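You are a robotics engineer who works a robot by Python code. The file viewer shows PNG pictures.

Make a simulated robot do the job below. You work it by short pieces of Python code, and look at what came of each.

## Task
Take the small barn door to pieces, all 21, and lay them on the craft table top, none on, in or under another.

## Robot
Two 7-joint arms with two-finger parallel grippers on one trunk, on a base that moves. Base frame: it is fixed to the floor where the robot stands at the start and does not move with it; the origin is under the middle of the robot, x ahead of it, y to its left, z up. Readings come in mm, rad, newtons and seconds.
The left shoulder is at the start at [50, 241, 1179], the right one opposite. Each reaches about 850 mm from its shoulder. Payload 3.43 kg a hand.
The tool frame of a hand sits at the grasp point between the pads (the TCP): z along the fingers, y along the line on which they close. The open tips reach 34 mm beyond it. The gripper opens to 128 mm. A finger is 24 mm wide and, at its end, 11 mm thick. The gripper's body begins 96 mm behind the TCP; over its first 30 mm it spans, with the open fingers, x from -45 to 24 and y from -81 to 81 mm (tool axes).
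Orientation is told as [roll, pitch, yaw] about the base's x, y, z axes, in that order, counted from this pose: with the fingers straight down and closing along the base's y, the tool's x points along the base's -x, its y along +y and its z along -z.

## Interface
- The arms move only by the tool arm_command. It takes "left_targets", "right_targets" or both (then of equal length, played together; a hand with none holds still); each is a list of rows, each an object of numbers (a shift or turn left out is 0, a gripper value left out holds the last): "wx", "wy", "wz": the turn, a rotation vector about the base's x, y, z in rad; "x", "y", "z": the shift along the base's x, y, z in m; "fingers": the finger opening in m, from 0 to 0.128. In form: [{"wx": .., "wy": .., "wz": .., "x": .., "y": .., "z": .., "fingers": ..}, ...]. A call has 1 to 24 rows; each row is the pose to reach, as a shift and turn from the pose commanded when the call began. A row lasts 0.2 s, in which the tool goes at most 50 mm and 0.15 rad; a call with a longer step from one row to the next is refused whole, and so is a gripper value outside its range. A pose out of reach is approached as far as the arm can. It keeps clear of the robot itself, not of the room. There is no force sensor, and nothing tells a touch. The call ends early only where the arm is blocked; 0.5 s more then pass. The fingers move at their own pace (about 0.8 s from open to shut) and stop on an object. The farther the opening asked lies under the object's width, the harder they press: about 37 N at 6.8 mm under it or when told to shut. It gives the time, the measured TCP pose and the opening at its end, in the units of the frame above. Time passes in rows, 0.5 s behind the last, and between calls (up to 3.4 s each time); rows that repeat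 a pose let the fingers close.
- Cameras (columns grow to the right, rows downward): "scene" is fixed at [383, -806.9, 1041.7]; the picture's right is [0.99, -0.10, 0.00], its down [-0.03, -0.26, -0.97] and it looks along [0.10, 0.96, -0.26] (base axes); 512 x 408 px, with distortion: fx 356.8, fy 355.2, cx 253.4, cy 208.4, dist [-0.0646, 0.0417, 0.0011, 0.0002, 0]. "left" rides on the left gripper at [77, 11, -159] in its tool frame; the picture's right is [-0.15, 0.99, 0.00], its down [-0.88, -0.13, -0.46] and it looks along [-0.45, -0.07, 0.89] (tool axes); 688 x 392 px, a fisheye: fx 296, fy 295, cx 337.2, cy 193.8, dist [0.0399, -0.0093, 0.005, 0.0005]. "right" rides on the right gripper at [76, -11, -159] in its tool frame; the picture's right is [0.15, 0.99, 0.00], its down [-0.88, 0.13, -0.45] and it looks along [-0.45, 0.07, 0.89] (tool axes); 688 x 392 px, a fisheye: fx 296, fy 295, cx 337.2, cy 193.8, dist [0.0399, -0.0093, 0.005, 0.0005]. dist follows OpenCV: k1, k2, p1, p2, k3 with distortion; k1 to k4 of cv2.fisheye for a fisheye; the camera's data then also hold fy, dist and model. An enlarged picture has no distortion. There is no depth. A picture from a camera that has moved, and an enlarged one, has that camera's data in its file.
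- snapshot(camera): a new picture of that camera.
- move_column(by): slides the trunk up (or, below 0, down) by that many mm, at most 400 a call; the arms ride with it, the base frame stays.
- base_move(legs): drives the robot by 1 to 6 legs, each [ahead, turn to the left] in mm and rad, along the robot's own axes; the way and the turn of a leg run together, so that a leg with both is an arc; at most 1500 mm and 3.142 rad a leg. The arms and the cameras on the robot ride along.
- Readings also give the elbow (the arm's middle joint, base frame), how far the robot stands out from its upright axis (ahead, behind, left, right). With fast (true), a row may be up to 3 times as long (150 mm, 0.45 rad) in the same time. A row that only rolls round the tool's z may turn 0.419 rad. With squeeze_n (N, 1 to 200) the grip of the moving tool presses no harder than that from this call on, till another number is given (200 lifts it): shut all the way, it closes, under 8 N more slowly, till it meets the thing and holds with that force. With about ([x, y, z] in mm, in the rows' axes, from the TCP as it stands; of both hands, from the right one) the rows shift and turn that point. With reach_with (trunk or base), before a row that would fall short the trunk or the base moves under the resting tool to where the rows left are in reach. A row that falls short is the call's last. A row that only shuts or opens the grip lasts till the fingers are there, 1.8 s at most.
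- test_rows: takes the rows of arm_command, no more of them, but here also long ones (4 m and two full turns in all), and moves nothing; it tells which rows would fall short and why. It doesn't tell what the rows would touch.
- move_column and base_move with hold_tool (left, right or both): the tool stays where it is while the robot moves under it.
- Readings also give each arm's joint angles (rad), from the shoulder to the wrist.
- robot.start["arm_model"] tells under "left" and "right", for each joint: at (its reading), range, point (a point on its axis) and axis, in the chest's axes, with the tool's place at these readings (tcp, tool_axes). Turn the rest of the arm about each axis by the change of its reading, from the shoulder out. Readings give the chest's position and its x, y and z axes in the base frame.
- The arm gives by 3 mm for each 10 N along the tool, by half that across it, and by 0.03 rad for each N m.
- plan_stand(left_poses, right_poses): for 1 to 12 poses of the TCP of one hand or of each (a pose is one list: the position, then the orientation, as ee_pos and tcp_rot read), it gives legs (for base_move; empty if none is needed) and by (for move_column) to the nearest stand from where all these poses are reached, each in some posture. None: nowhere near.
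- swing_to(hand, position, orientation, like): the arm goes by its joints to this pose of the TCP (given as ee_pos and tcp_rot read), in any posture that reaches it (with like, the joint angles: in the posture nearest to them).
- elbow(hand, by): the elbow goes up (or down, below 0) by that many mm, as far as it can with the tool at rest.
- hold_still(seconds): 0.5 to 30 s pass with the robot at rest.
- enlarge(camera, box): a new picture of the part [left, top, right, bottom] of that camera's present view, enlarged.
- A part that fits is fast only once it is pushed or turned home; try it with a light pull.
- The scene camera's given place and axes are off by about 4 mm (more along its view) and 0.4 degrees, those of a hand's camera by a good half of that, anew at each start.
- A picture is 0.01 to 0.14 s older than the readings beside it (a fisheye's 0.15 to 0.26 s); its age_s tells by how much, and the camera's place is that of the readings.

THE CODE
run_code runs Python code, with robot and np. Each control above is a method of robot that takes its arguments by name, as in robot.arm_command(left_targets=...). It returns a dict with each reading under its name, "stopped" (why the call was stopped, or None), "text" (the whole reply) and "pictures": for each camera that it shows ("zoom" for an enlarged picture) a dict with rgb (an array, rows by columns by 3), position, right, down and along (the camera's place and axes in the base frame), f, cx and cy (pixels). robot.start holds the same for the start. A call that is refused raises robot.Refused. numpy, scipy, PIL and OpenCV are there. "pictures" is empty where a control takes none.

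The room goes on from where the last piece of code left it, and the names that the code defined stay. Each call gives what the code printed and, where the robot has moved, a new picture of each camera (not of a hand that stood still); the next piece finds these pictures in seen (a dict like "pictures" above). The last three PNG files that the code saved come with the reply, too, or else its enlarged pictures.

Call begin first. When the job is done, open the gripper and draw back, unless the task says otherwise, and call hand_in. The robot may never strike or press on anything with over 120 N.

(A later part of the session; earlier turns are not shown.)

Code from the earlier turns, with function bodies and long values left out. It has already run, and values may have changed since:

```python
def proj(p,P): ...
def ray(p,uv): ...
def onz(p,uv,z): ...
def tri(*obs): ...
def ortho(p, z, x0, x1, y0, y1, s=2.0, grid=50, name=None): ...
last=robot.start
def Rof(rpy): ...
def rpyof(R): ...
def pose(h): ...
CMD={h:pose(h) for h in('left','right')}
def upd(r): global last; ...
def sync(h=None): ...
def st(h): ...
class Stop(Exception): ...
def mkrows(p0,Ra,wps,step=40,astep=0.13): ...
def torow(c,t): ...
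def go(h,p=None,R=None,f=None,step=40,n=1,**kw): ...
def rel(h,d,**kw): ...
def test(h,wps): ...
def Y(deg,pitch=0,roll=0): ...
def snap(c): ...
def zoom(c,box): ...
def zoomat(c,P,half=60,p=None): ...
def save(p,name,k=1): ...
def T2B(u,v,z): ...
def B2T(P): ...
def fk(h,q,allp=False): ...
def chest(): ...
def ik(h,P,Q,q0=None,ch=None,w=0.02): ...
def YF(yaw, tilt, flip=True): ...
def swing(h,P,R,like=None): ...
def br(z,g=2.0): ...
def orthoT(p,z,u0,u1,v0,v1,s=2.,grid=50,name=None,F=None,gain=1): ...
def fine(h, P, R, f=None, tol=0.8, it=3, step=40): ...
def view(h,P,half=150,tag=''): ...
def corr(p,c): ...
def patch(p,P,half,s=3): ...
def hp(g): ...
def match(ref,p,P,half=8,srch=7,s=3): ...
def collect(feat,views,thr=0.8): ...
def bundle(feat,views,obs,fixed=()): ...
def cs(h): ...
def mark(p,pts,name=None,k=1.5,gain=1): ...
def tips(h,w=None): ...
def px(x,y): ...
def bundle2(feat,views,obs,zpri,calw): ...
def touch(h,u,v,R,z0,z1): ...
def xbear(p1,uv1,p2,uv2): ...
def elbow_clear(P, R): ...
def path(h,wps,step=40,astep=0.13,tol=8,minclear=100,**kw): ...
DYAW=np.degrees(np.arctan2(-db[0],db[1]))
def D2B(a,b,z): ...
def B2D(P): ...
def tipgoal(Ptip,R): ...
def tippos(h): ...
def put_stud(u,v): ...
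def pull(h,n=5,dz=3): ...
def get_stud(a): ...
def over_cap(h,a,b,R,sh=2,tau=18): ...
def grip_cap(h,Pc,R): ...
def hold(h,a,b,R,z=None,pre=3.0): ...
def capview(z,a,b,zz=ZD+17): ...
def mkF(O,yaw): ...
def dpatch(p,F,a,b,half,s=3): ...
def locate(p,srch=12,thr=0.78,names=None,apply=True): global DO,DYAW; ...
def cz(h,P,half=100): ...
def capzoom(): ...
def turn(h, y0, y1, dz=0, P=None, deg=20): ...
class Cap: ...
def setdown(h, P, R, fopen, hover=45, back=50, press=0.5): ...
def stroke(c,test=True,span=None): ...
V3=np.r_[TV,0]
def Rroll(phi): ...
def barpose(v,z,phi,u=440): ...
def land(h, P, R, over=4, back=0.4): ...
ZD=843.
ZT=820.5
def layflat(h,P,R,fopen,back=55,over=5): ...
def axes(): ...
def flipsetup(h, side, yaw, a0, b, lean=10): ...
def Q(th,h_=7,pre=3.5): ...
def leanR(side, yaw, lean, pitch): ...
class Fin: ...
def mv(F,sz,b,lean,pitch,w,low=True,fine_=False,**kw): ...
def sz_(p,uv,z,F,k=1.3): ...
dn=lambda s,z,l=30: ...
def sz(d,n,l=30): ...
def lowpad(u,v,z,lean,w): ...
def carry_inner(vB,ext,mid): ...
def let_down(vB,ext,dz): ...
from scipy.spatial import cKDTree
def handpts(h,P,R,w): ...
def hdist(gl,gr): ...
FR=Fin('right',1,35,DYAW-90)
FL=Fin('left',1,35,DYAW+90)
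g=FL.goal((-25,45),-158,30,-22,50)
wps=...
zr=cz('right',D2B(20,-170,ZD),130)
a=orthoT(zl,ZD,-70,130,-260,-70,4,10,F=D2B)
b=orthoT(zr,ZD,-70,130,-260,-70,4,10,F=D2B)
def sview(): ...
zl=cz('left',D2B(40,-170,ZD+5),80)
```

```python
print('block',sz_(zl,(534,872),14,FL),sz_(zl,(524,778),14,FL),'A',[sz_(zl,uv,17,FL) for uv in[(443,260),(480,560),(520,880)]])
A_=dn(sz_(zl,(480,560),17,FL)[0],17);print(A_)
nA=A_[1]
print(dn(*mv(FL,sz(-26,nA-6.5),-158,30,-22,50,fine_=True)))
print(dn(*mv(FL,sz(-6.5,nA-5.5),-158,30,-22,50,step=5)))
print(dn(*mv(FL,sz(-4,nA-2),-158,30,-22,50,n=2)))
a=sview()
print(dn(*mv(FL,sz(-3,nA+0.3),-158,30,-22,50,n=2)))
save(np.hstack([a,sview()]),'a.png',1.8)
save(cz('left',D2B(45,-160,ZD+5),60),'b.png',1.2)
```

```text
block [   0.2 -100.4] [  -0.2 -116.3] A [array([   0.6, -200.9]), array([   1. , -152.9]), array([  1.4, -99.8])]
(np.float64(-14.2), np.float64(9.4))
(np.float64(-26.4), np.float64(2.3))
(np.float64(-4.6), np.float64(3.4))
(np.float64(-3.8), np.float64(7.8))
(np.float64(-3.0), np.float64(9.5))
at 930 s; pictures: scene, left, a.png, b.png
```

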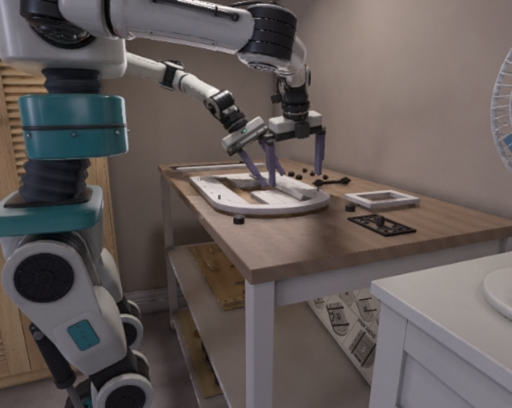

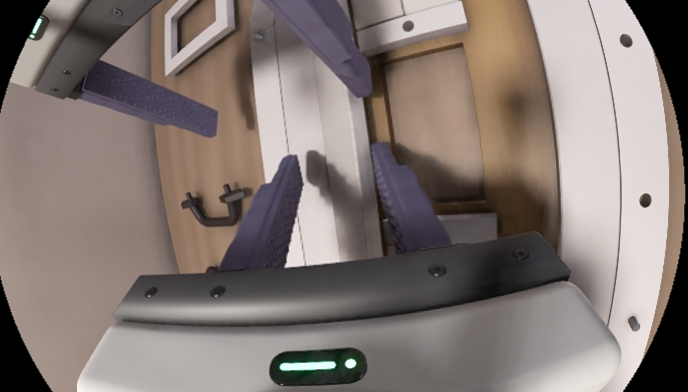

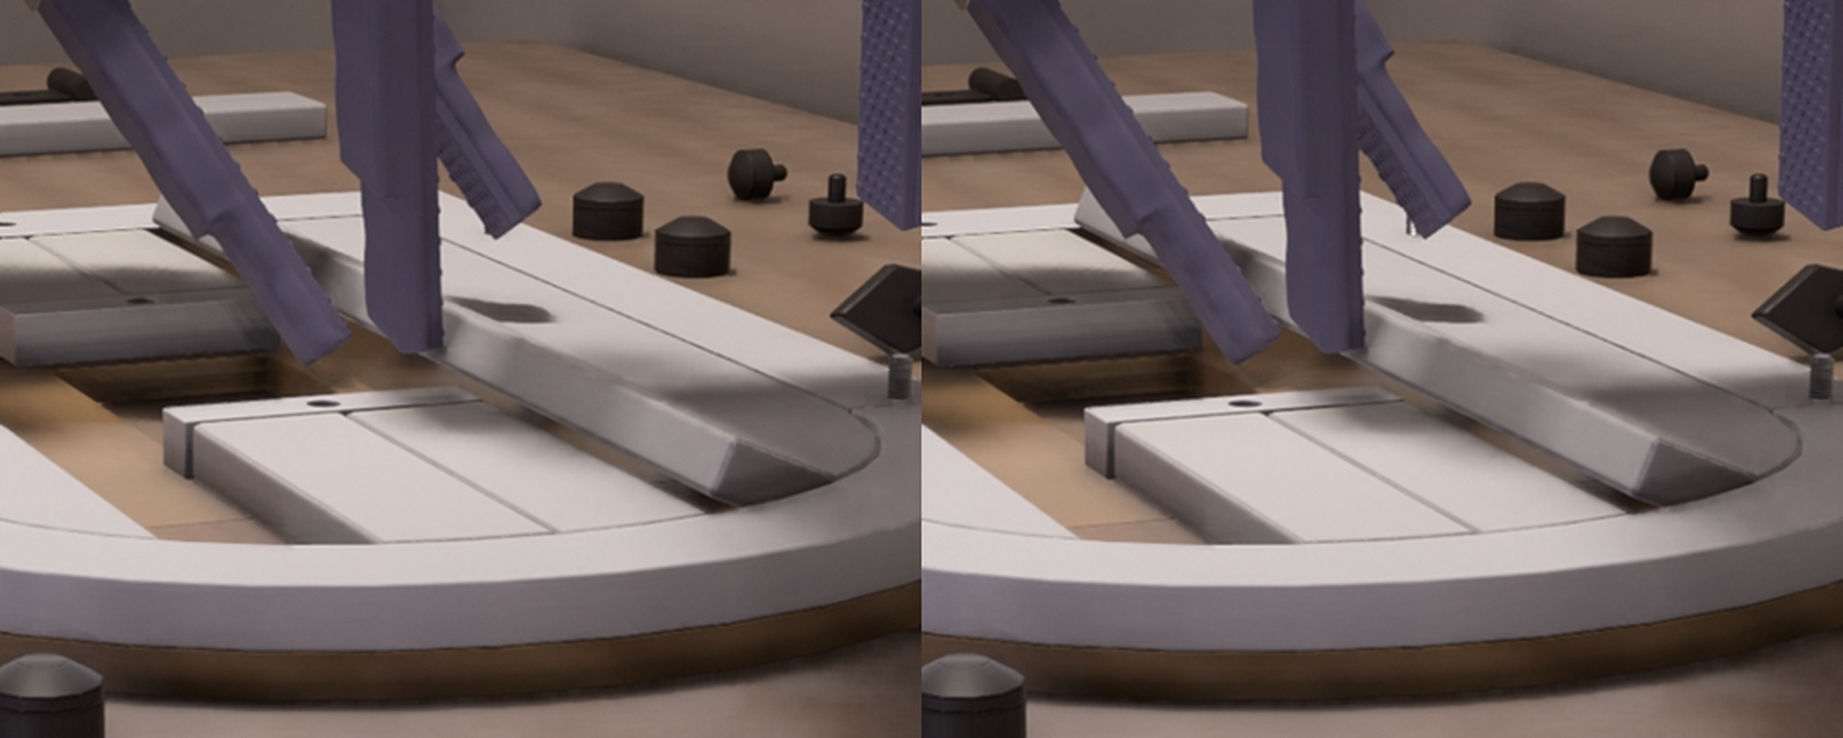

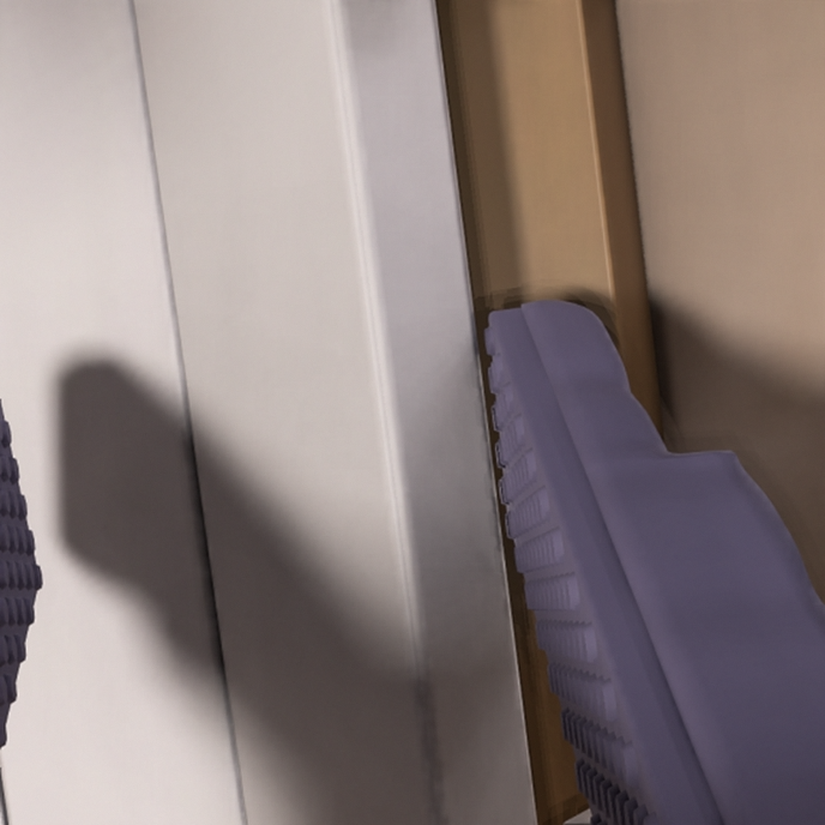

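```python
print(dn(*mv(FL,sz(-3.8,nA+2.6),-158,30,-22,50,n=2)))
print(mv(FR,(-6,23),-211,10,15,128,step=3))
a=sview()
rel('right',np.array([0,0,50.])-V3*15,step=15,tol=25);sync('right')
path('right',[dict(p=T2B(240,270,990),R=Y(DYAW-90)),dict(p=T2B(100,180,1040))],tol=25,step=30);sync('right')
save(np.hstack([a,sview()]),'a.png',1.8);print(dn(*FL.meas()))
```

```text
(np.float64(-2.4), np.float64(11.0))
[-4.6 23.9]
(np.float64(-3.7), np.float64(13.0))
at 937 s; pictures: scene, right, a.png
```

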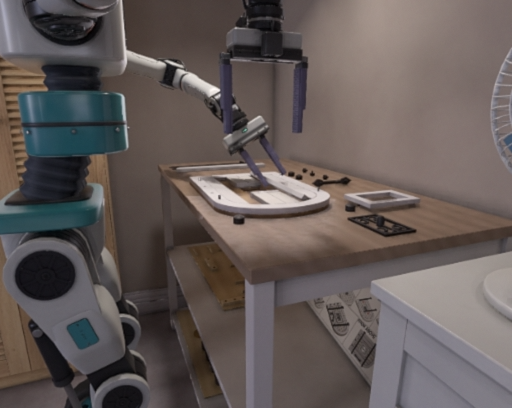

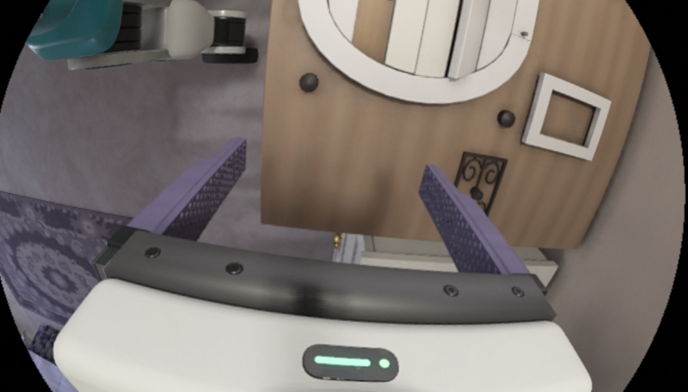

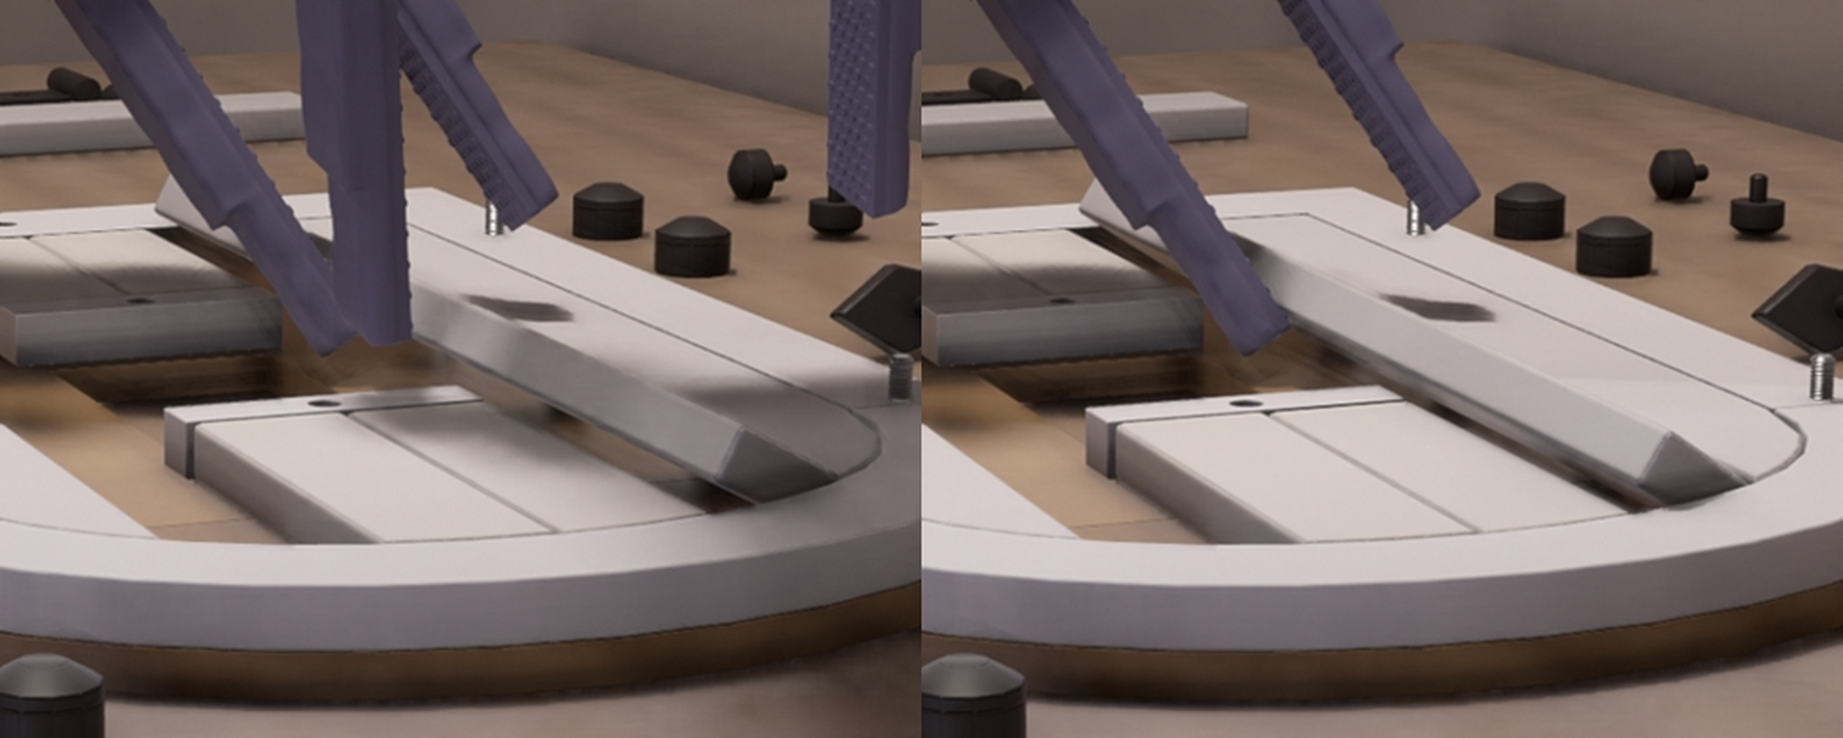

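```python
print(dn(*mv(FL,sz(-3.8,12),-169,30,-11,50,n=4)))
print(dn(*mv(FL,sz(-3.8,12),-178,30,0,50,n=4)))
for w,d,n in [(44,-4.6,14),(37,-5.5,16.5),(30,-6.3,19),(23,-6.5,21.3),(18,-6.5,22.8)]:
    print(w,dn(*mv(FL,sz(d,n),-178,30,0,w,n=3)))
print(dn(*mv(FL,sz(-4.8,22.8),-178,30,0,18,n=3)))
a=sview()
go('left',f=0,n=5,squeeze_n=200);st('left');assert 12<last['left_gripper_width']<14.5
ea,eb=axes()
for i in range(4): rel('left',np.array([0,0,4])-ea*0.7,tol=15);print(pose('left')[0]-CMD['left'][0])
rel('left',[0,0,20],step=10);st('left')
save(np.hstack([a,sview()]),'a.png',1.8)
```

```text
(np.float64(-3.0), np.float64(11.9))
(np.float64(-4.5), np.float64(10.4))
44 (np.float64(-5.2), np.float64(12.7))
37 (np.float64(-6.0), np.float64(16.0))
30 (np.float64(-7.2), np.float64(18.5))
23 (np.float64(-5.2), np.float64(21.0))
18 (np.float64(-4.8), np.float64(21.0))
(np.float64(-3.2), np.float64(21.6))
left t 949.6 pos [536.3, 168.5, 876.7] rot [-0.521, -0.002, 1.813] w 13.0 err [-0.134 -0.228 -1.802] stop None
[-0.254 -0.159 -2.102]
[ 1.225 -0.389 -1.302]
[ 2.404 -0.219 -0.602]
[ 0.383 -1.55  -1.302]
left t 952.6 pos [534.3, 166.7, 913.9] rot [-0.519, -0.001, 1.816] w 13.0 err [ 0.583 -1.35  -0.602] stop None
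at 953 s; pictures: scene, left, a.png
```

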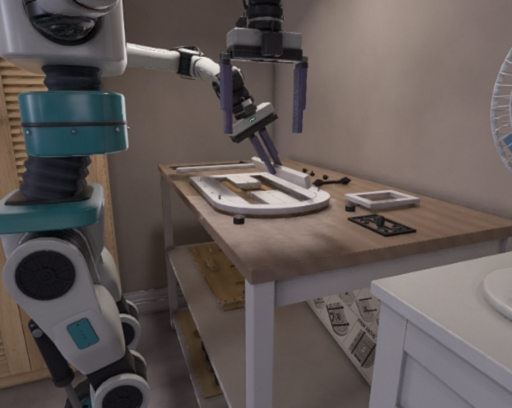

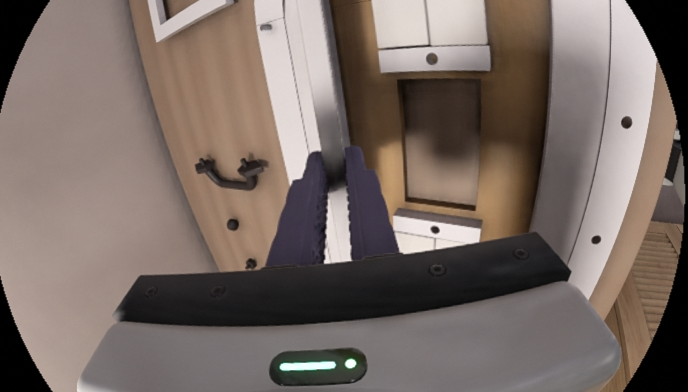

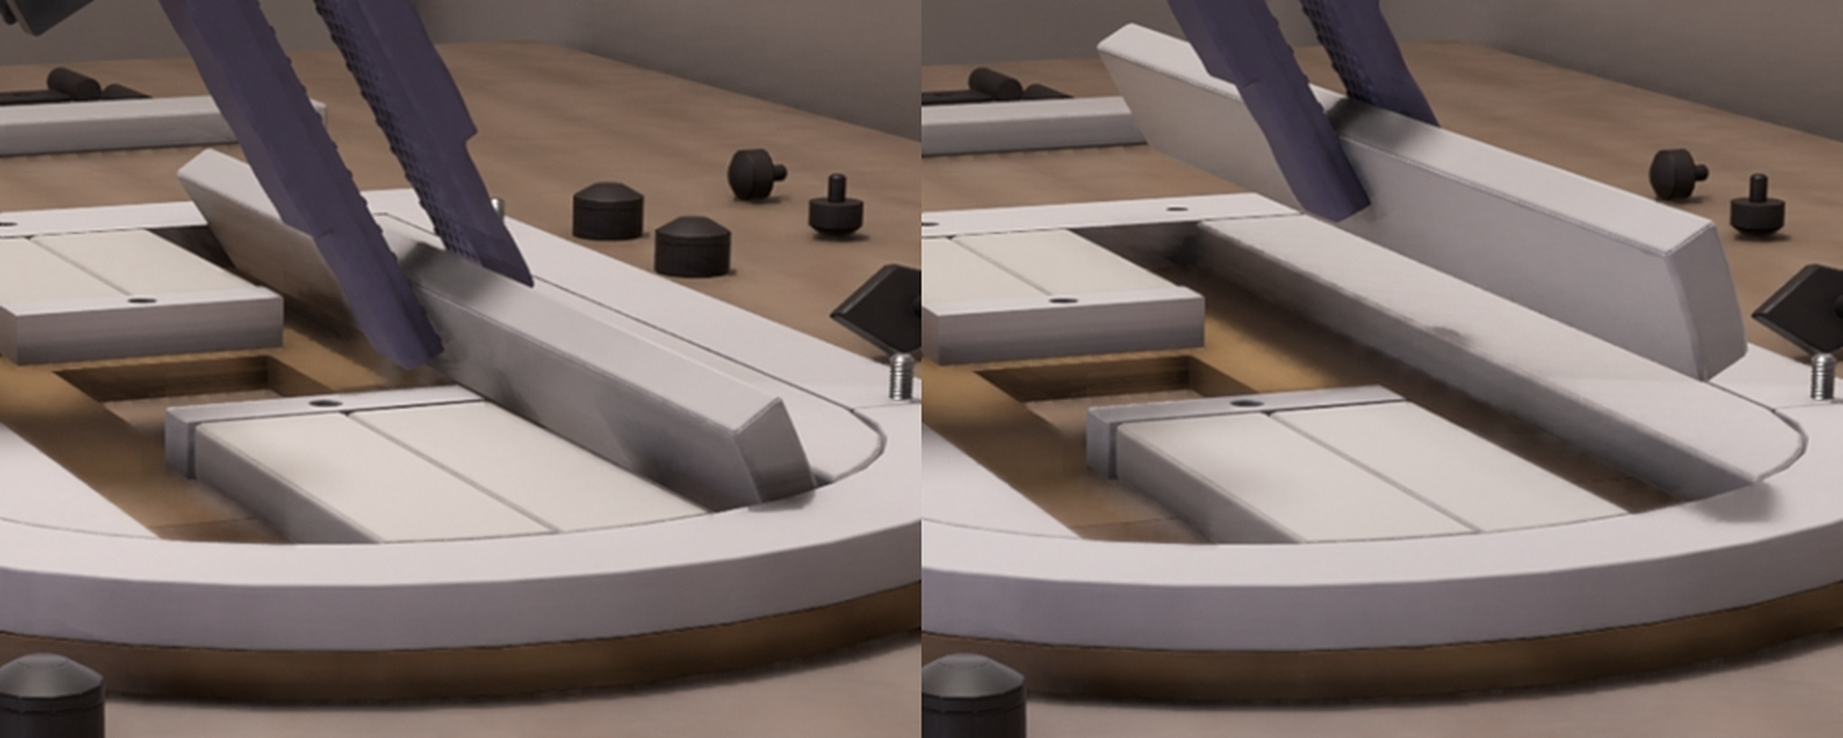

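```python
zend=carry_inner(878,20,40)
a=zoom('scene',[160,110,290,200])['rgb']
let_down(878,20,zend+0.8)
z=cz('left',T2B(228,870,ZT),170);orthoT(z,ZT+14,0,450,760,1100,2,50,'a.png');
save(np.hstack([a,zoom('scene',[160,110,290,200])['rgb']]),'b.png',1.8)
```

```text
every row is in reach
[(4.0, 4.1), (2.5, 4.4), (1.0, 2.2), (-0.5, 2.1), (-2.0, 0.1), (-3.5, -2.3)]
left t 972.3 pos [427.3, 560.4, 872.8] rot [-0.383, -0.003, -2.879] w 66.4 err [0.806 0.321 2.414] stop None
at 974 s; pictures: scene, left, a.png, b.png
```

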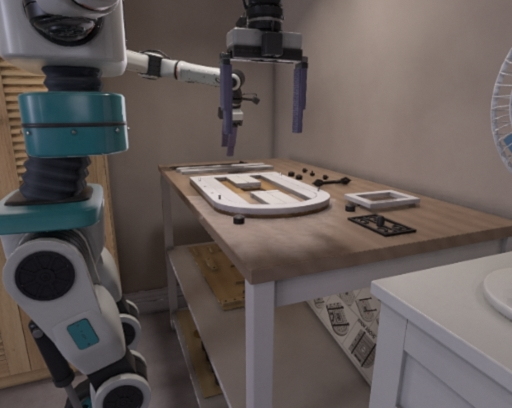

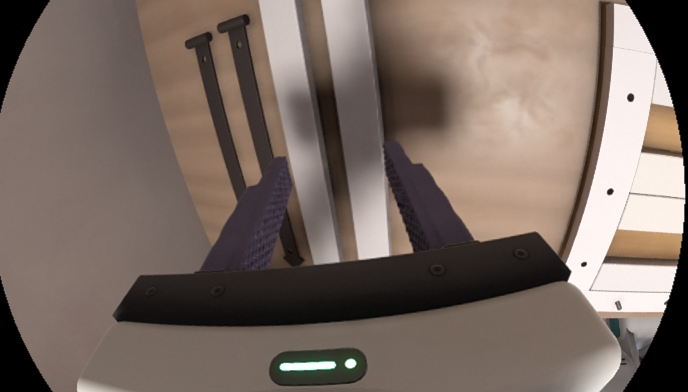

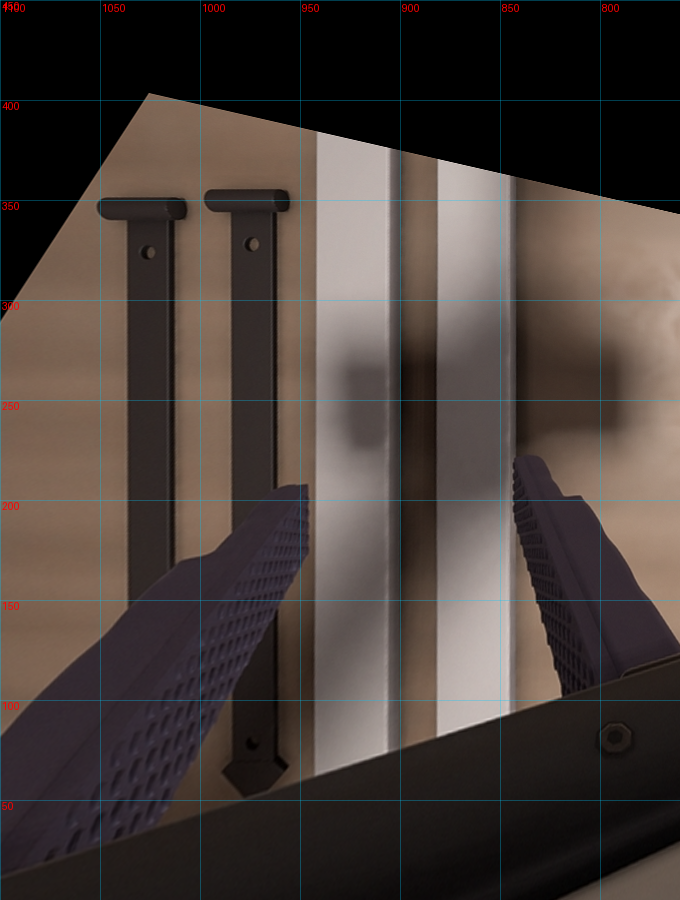

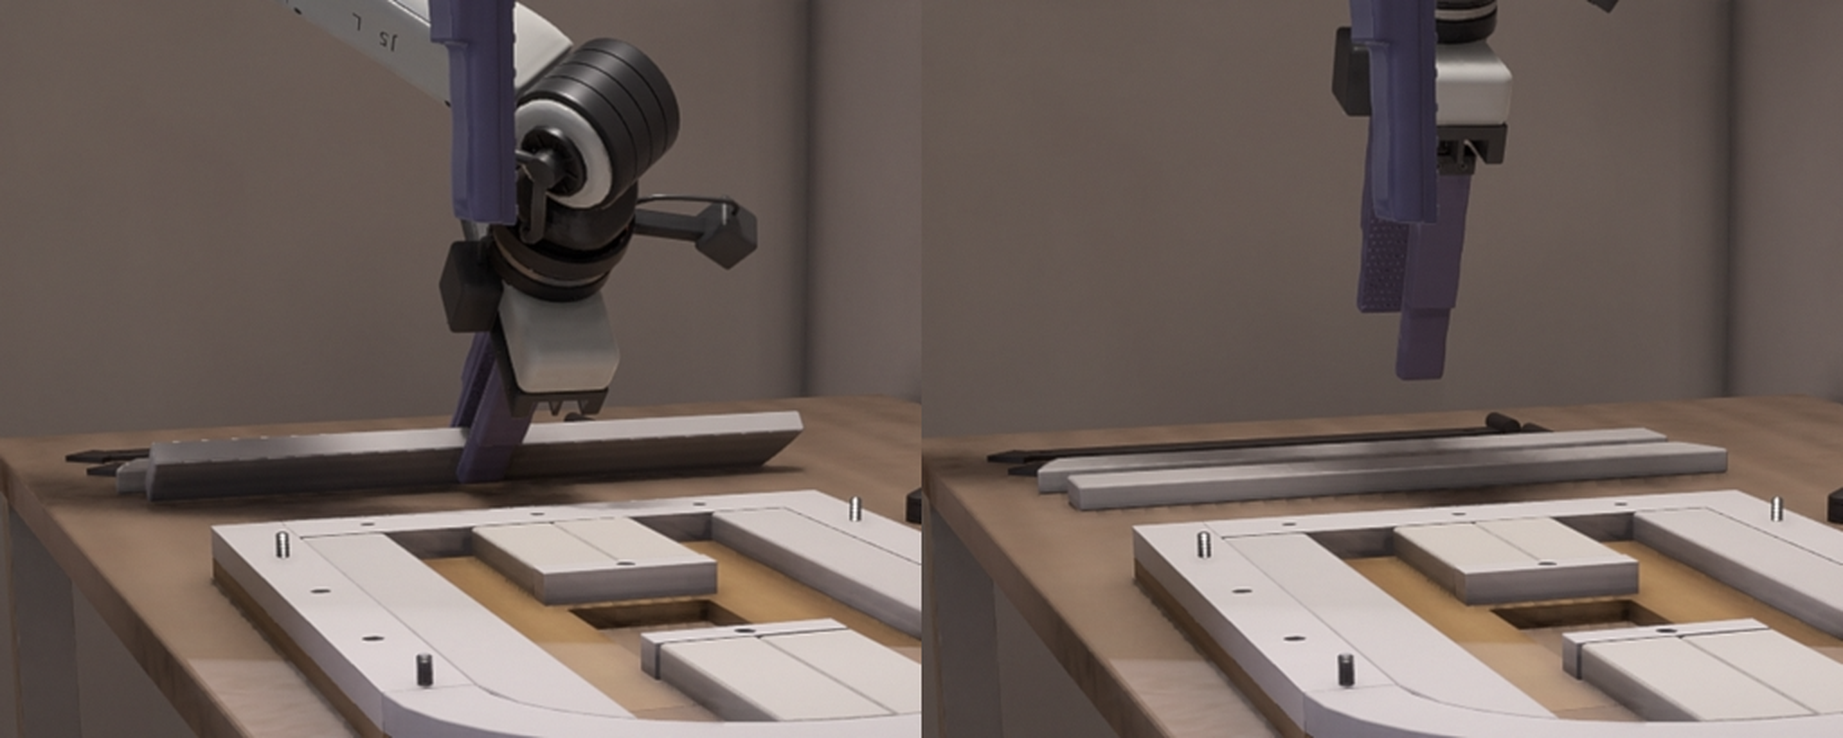

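```python
path('left',[dict(p=T2B(250,720,980),R=Y(215)),dict(p=T2B(190,420,1000),R=Y(DYAW+270),f=110)],tol=25);sync('left')
zv=cz('left',D2B(0,-170,ZD),185)
orthoT(zv,ZD,-175,175,-420,60,2.6,20,'a.png',F=D2B);print(last['left_joint angles'])
```

```text
[1.569, 0.176, -1.484, 1.449, -1.587, 1.655, 2.815]
at 978 s; pictures: scene, left, a.png
```

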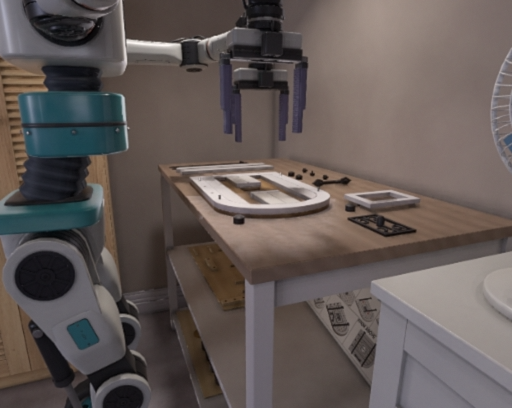

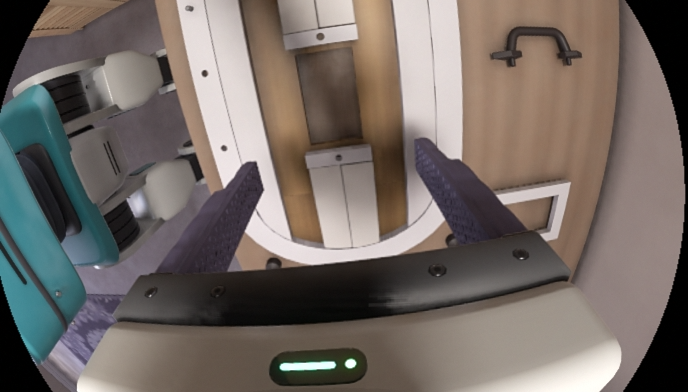

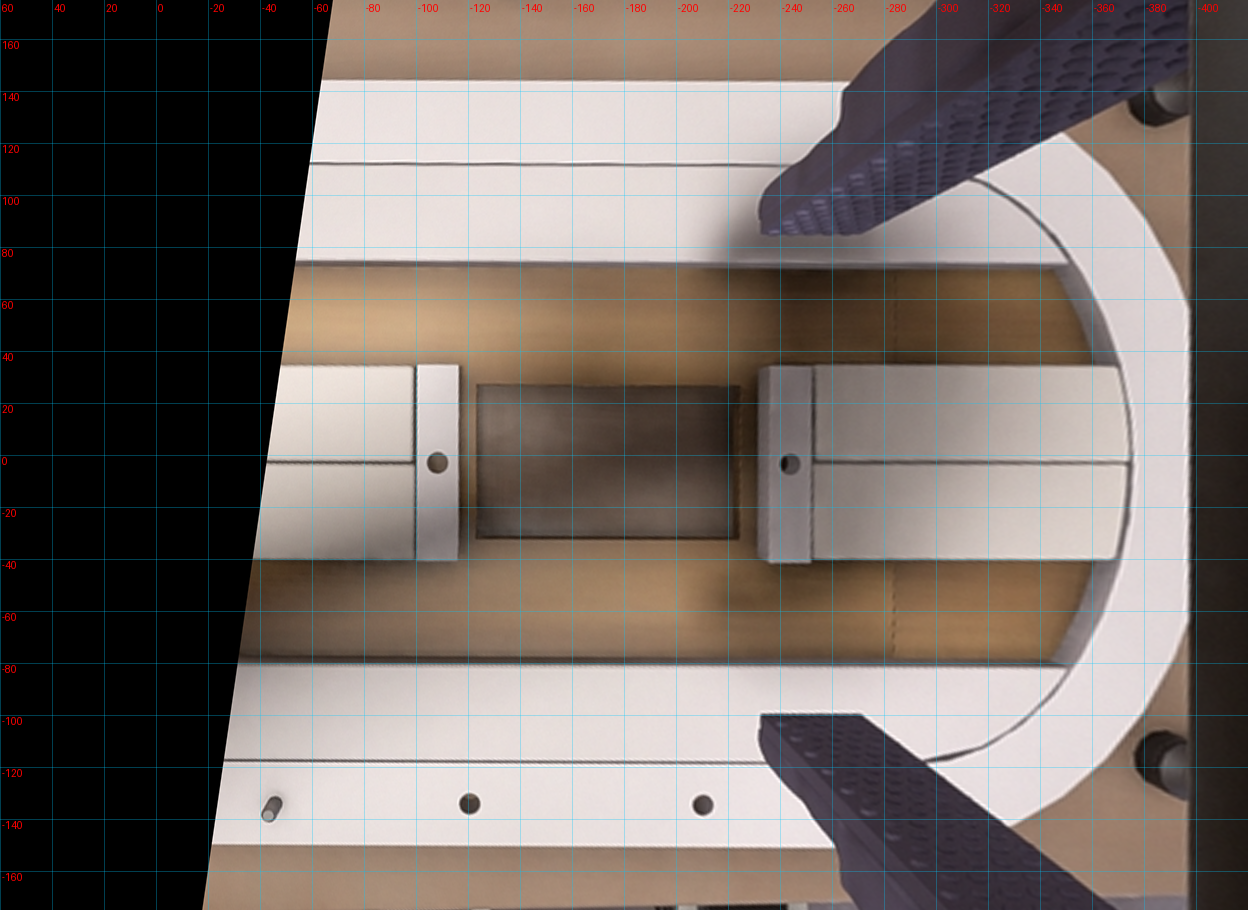

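```python
DO=D2B(-2.5,0,ZD);DYAW-=0.25
def drag(h,P0,d,R,press=3.0,ztop=None):
    # P0: point on the top face; d: shift
    P=tipgoal(P0,R)
    go(h,P+[0,0,40],R,f=0,tol=25);fine(h,P+[0,0,6],R,step=15,it=2,tol=1.0)
    go(h,P-[0,0,press],step=3);e=pose(h)[0]-CMD[h][0]
    go(h,P-[0,0,press]+d,step=4,tol=12);print('drag',e,pose(h)[0]-CMD[h][0])
    rel(h,[0,0,press+4],step=4,tol=12);rel(h,[0,0,25],step=15,tol=25);sync(h)
go('left',T2B(150,450,980),Y(DYAW+180),f=0,tol=25);Rp=Y(DYAW+90);go('left',T2B(110,455,950),Rp,tol=25);sync('left')
ea,eb=axes()
drag('left',D2B(-96,-166,ZD),ea*29,Rp)
go('left',f=56,n=3)
z=cz('left',D2B(-70,-166,ZD),140);orthoT(z,ZD,-160,20,-330,-20,4,10,'a.png',F=D2B);
```

```text
drag [1.704 1.45  4.9  ] [ 1.639 -0.955  4.3  ]
at 993 s; pictures: scene, left, a.png
```

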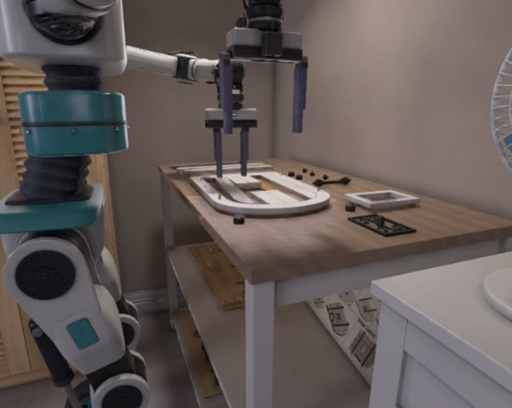

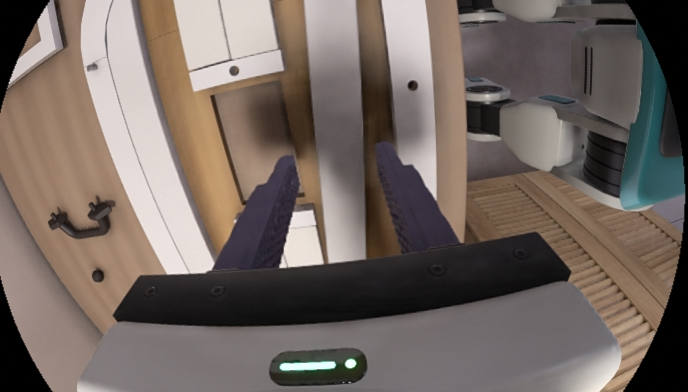

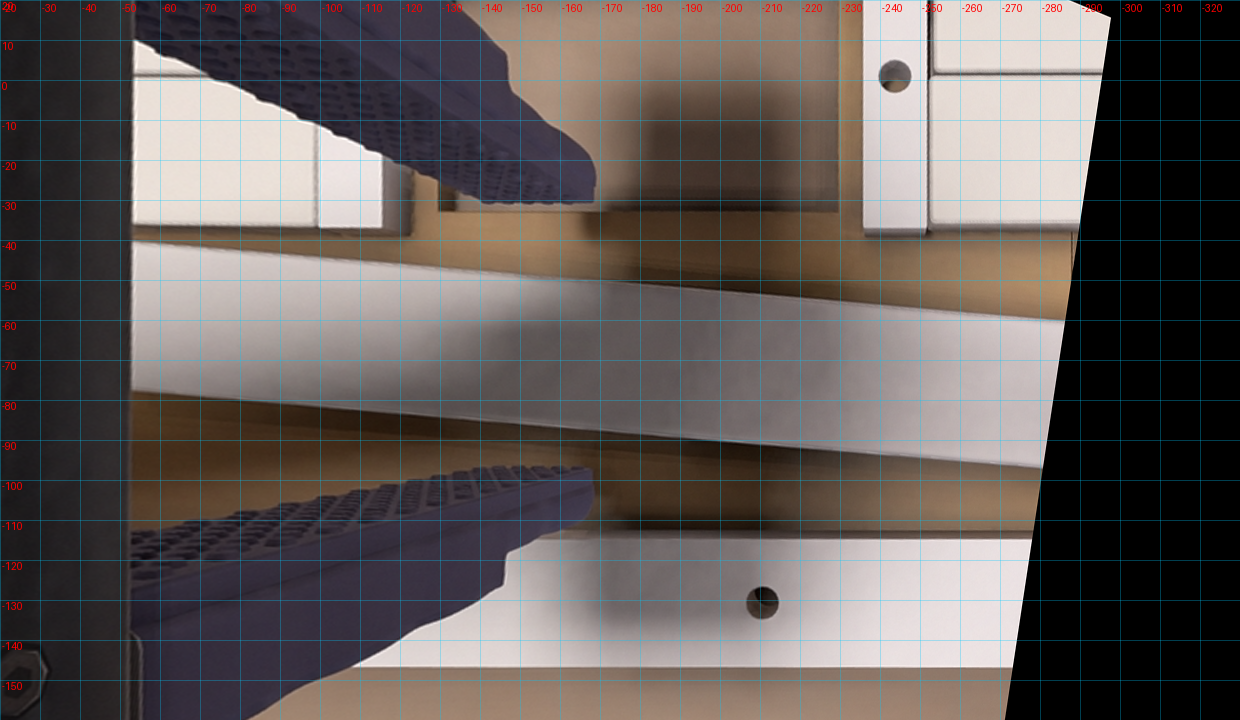

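```python
def grab(h,Ptip,R,wopen,wexp,lift=5):
    go(h,tipgoal(Ptip,R)+[0,0,35],R,f=wopen,n=2,tol=25);fine(h,tipgoal(Ptip,R)+[0,0,18],R,step=15,it=2)
    go(h,tipgoal(Ptip,R),step=8);st(h)
    go(h,f=max(wexp-25,0),n=5,squeeze_n=200);w=last[h+'_gripper_width'];print('w',w)
    if abs(w-wexp)>2.5: raise Stop('width')
    pull(h,lift,4)
R=Y(DYAW+90-4.8)
grab('left',D2B(-68.5,-168,ZD-10.5),R,52,36.3)
save(zoom('scene',[180,145,300,225]),'a.png',2)
```

```text
left t 996.4 pos [423.4, 149.7, 867.0] rot [0.0, -0.001, 1.722] w 51.6 err [ 0.619 -1.255  0.5  ] stop None
w 36.7
pull [-0.9, -0.5, 0.3, -0.9, -0.4] w 37.0
at 1001 s; pictures: scene, left, a.png
```

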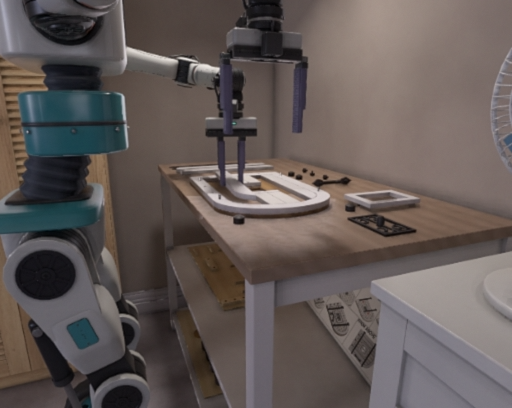

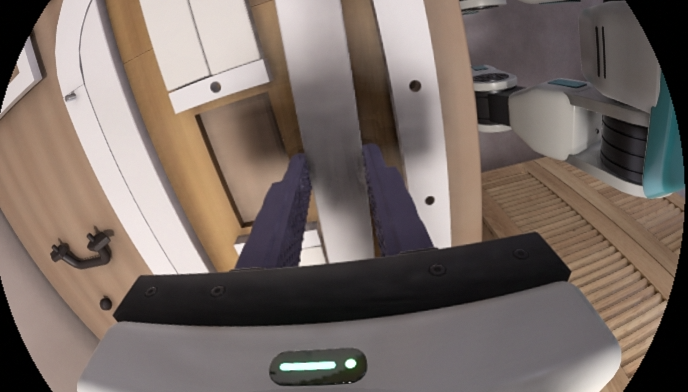

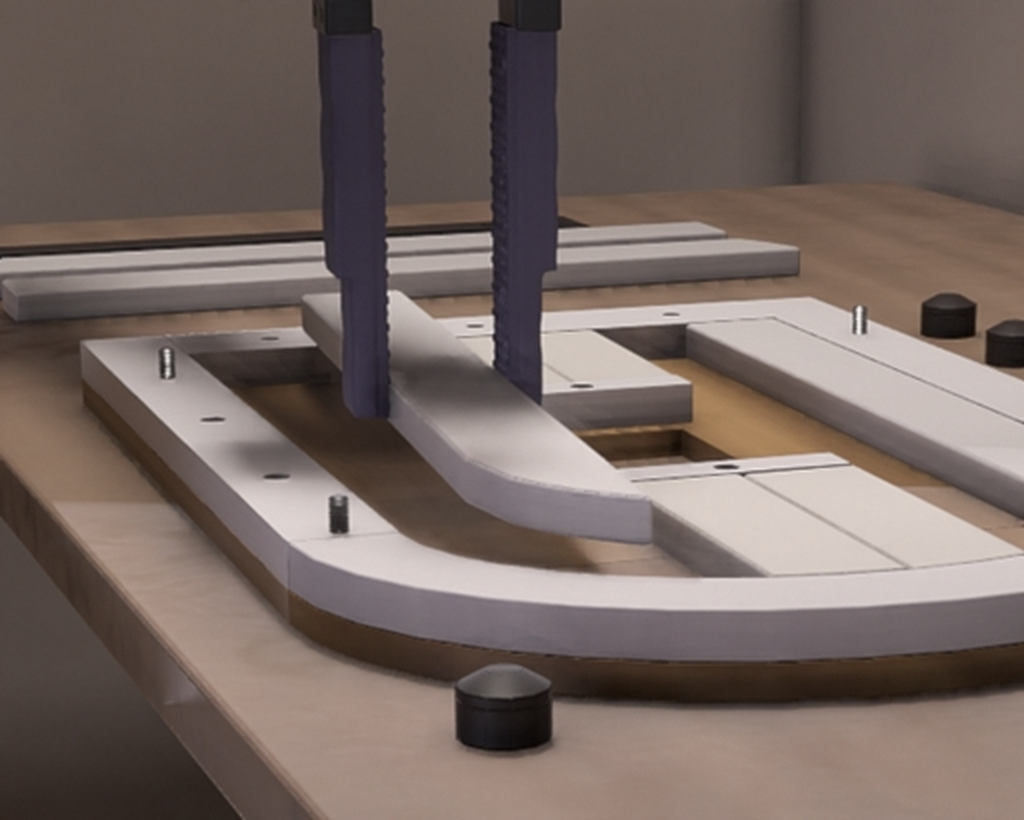

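```python
def carry_outer(v):
    rel('left',[0,0,50],step=20);sync('left');R=Y(195)
    path('left',[dict(p=T2B(190,600,945),R=Y(150)),dict(p=T2B(222,v-30,940),R=R)],step=25,astep=0.1,tol=25)
    layflat('left',T2B(222,v,ZT+34+3.5),R,48,over=4)
carry_outer(800)
path('left',[dict(p=T2B(250,650,960),R=Y(150),f=0),dict(p=T2B(280,480,950),R=Rp)],tol=25);sync('left')
drag('left',D2B(96,-169,ZD),-ea*27,Rp,press=2.5)
go('left',f=56,n=3)
z=cz('left',D2B(70,-166,ZD),140);orthoT(z,ZD,-20,160,-330,-20,4,10,'a.png',F=D2B);
```

```text
lay [(4.0, 3.8), (2.5, 2.6), (1.0, 2.0), (-0.5, -0.3), (-2.0, -1.1), (-3.5, -1.8)]
drag [ 2.313 -1.754  3.1  ] [ 3.536 -2.725  3.   ]
at 1027 s; pictures: scene, left, a.png
```

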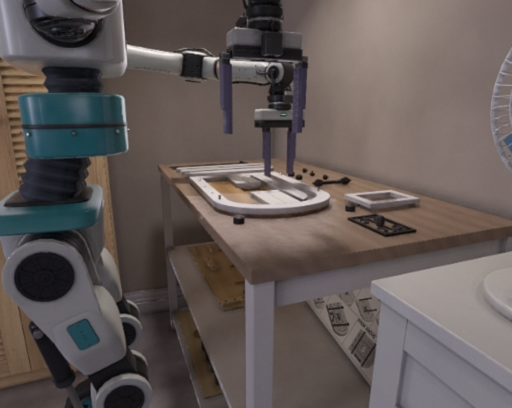

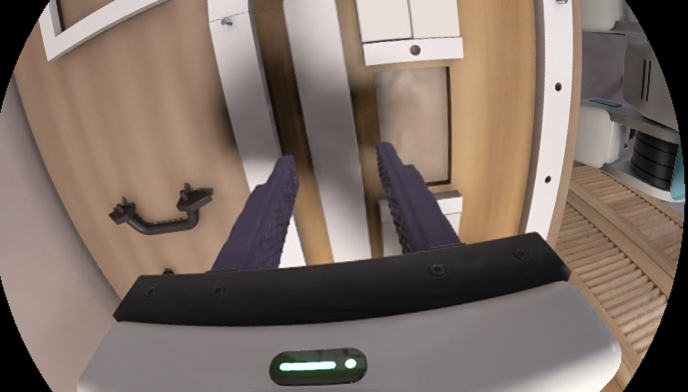

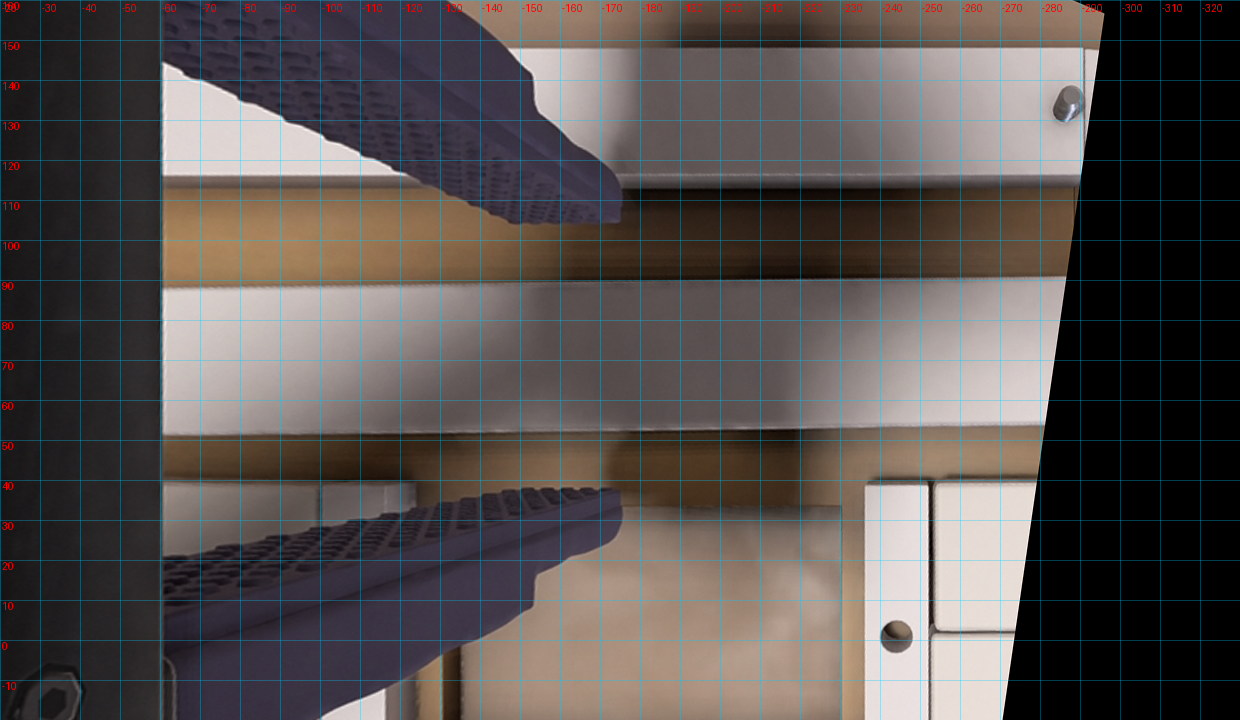

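```python
grab('left',D2B(71,-168,ZD-10.5),Y(DYAW+90.7),52,36.5)
carry_outer(738)
path('left',[dict(p=T2B(260,780,1040),R=Y(195),f=120)],tol=25);sync('left')
z=cz('left',T2B(250,800,ZT),185);orthoT(z,ZT+14,0,560,560,1120,2,50,'a.png');
```

```text
left t 1030.2 pos [560.0, 186.7, 866.2] rot [0.001, 0.004, 1.822] w 52.7 err [ 1.732  2.528 -0.3  ] stop None
w 36.6
pull [-0.5, 0.5, 0.0, 0.0, -0.6] w 36.6
lay [(4.0, 4.2), (2.5, 2.7), (1.0, 2.3), (-0.5, 1.0), (-2.0, -1.0), (-3.5, -2.1)]
at 1052 s; pictures: scene, left, a.png
```

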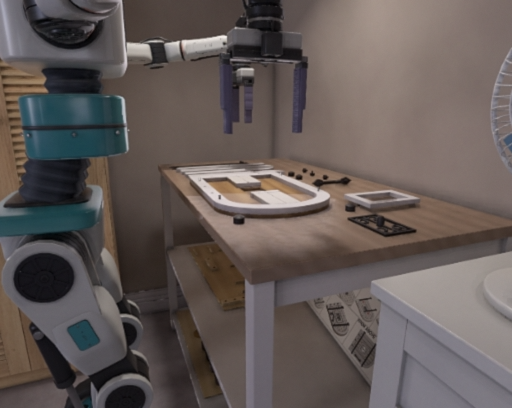

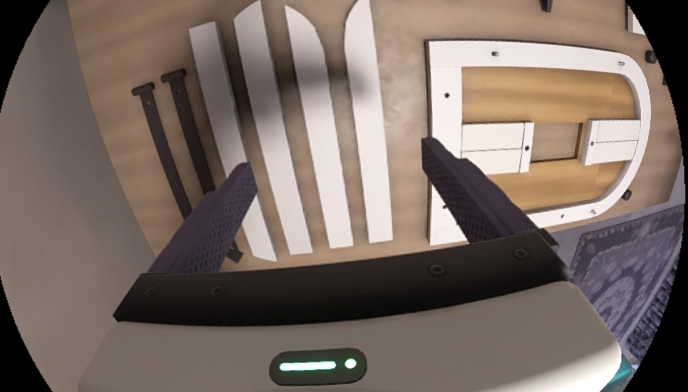

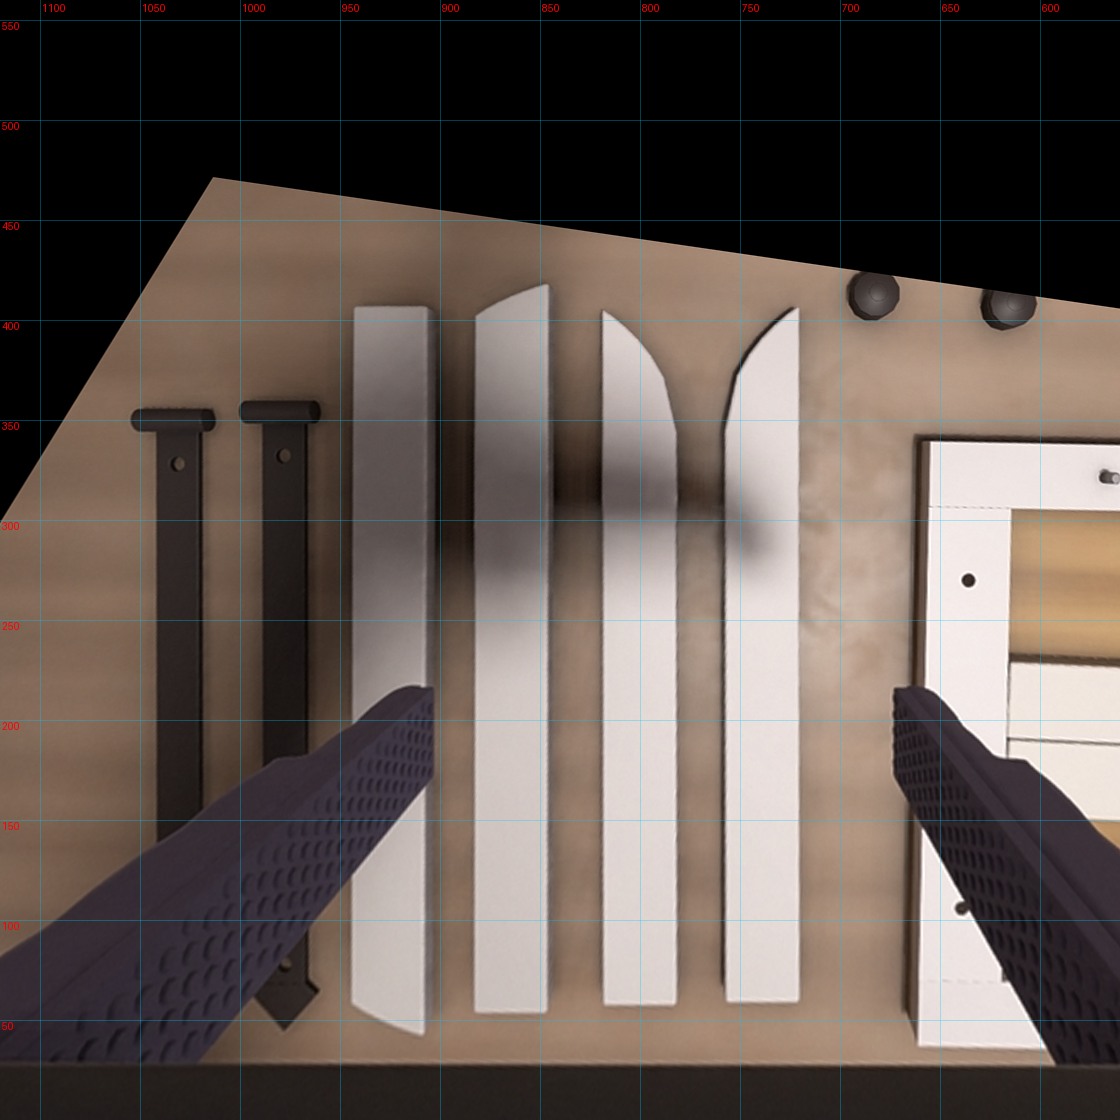

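```python
Rq=Y(DYAW-90)
go('right',tipgoal(D2B(0,-311,ZD+45),Rq),Rq,f=98,tol=25);fine('right',tipgoal(D2B(0,-311,ZD+25),Rq),Rq)
z=cz('right',D2B(0,-311,ZD),120);orthoT(z,ZD,-90,90,-400,-220,4,10,'a.png',F=D2B);
```

```text
at 1056 s; pictures: scene, right, a.png
```

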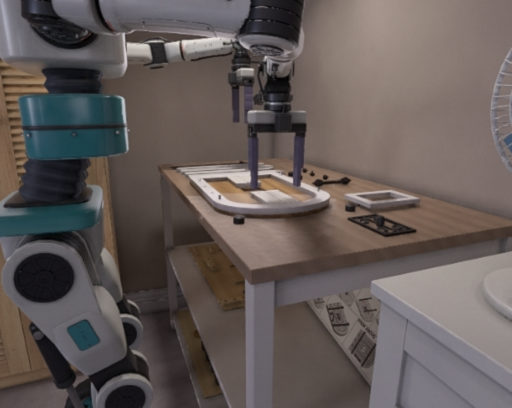

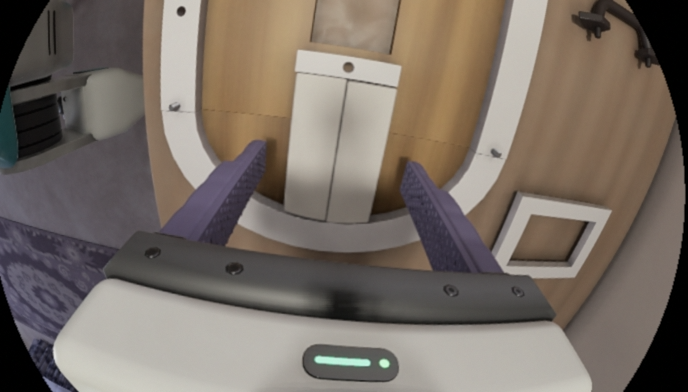

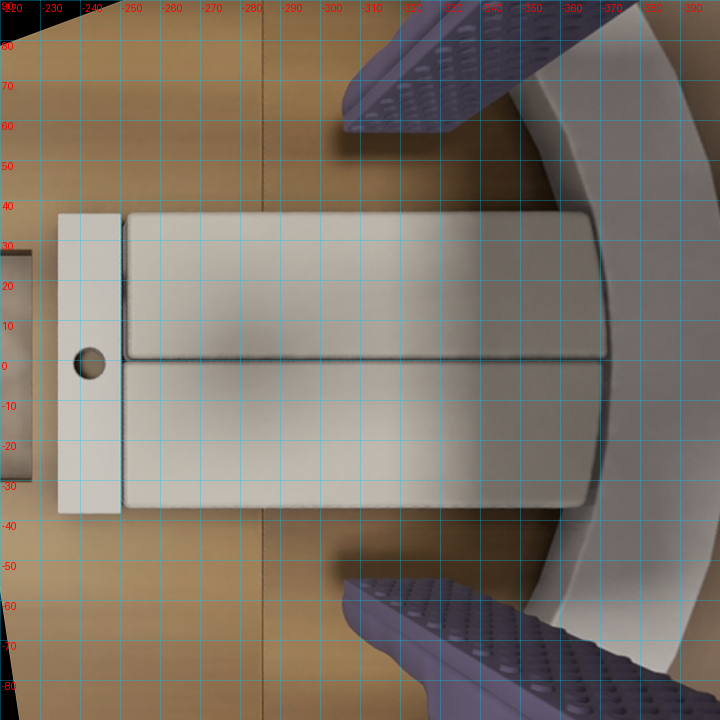

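```python
st('right'); st('left')
print(Rq, DYAW)
r=robot.snapshot(camera='scene'); save(r['pictures']['scene']['rgb'],'s.png',2)
```

```text
right t 1055.7 pos [524.5, 28.4, 902.6] rot [-0.003, 0.0, -1.33] w 98.0 err [1.139 0.021 0.6  ] stop None
left t 1055.7 pos [477.9, 499.6, 1040.8] rot [0.001, 0.002, -2.879] w 119.8 err [ 0.2  0.4 -0.3] stop None
[[-0.238  0.971  0.   ]
 [ 0.971  0.238  0.   ]
 [ 0.     0.    -1.   ]] 13.775302877246602
at 1056 s; pictures: s.png
```

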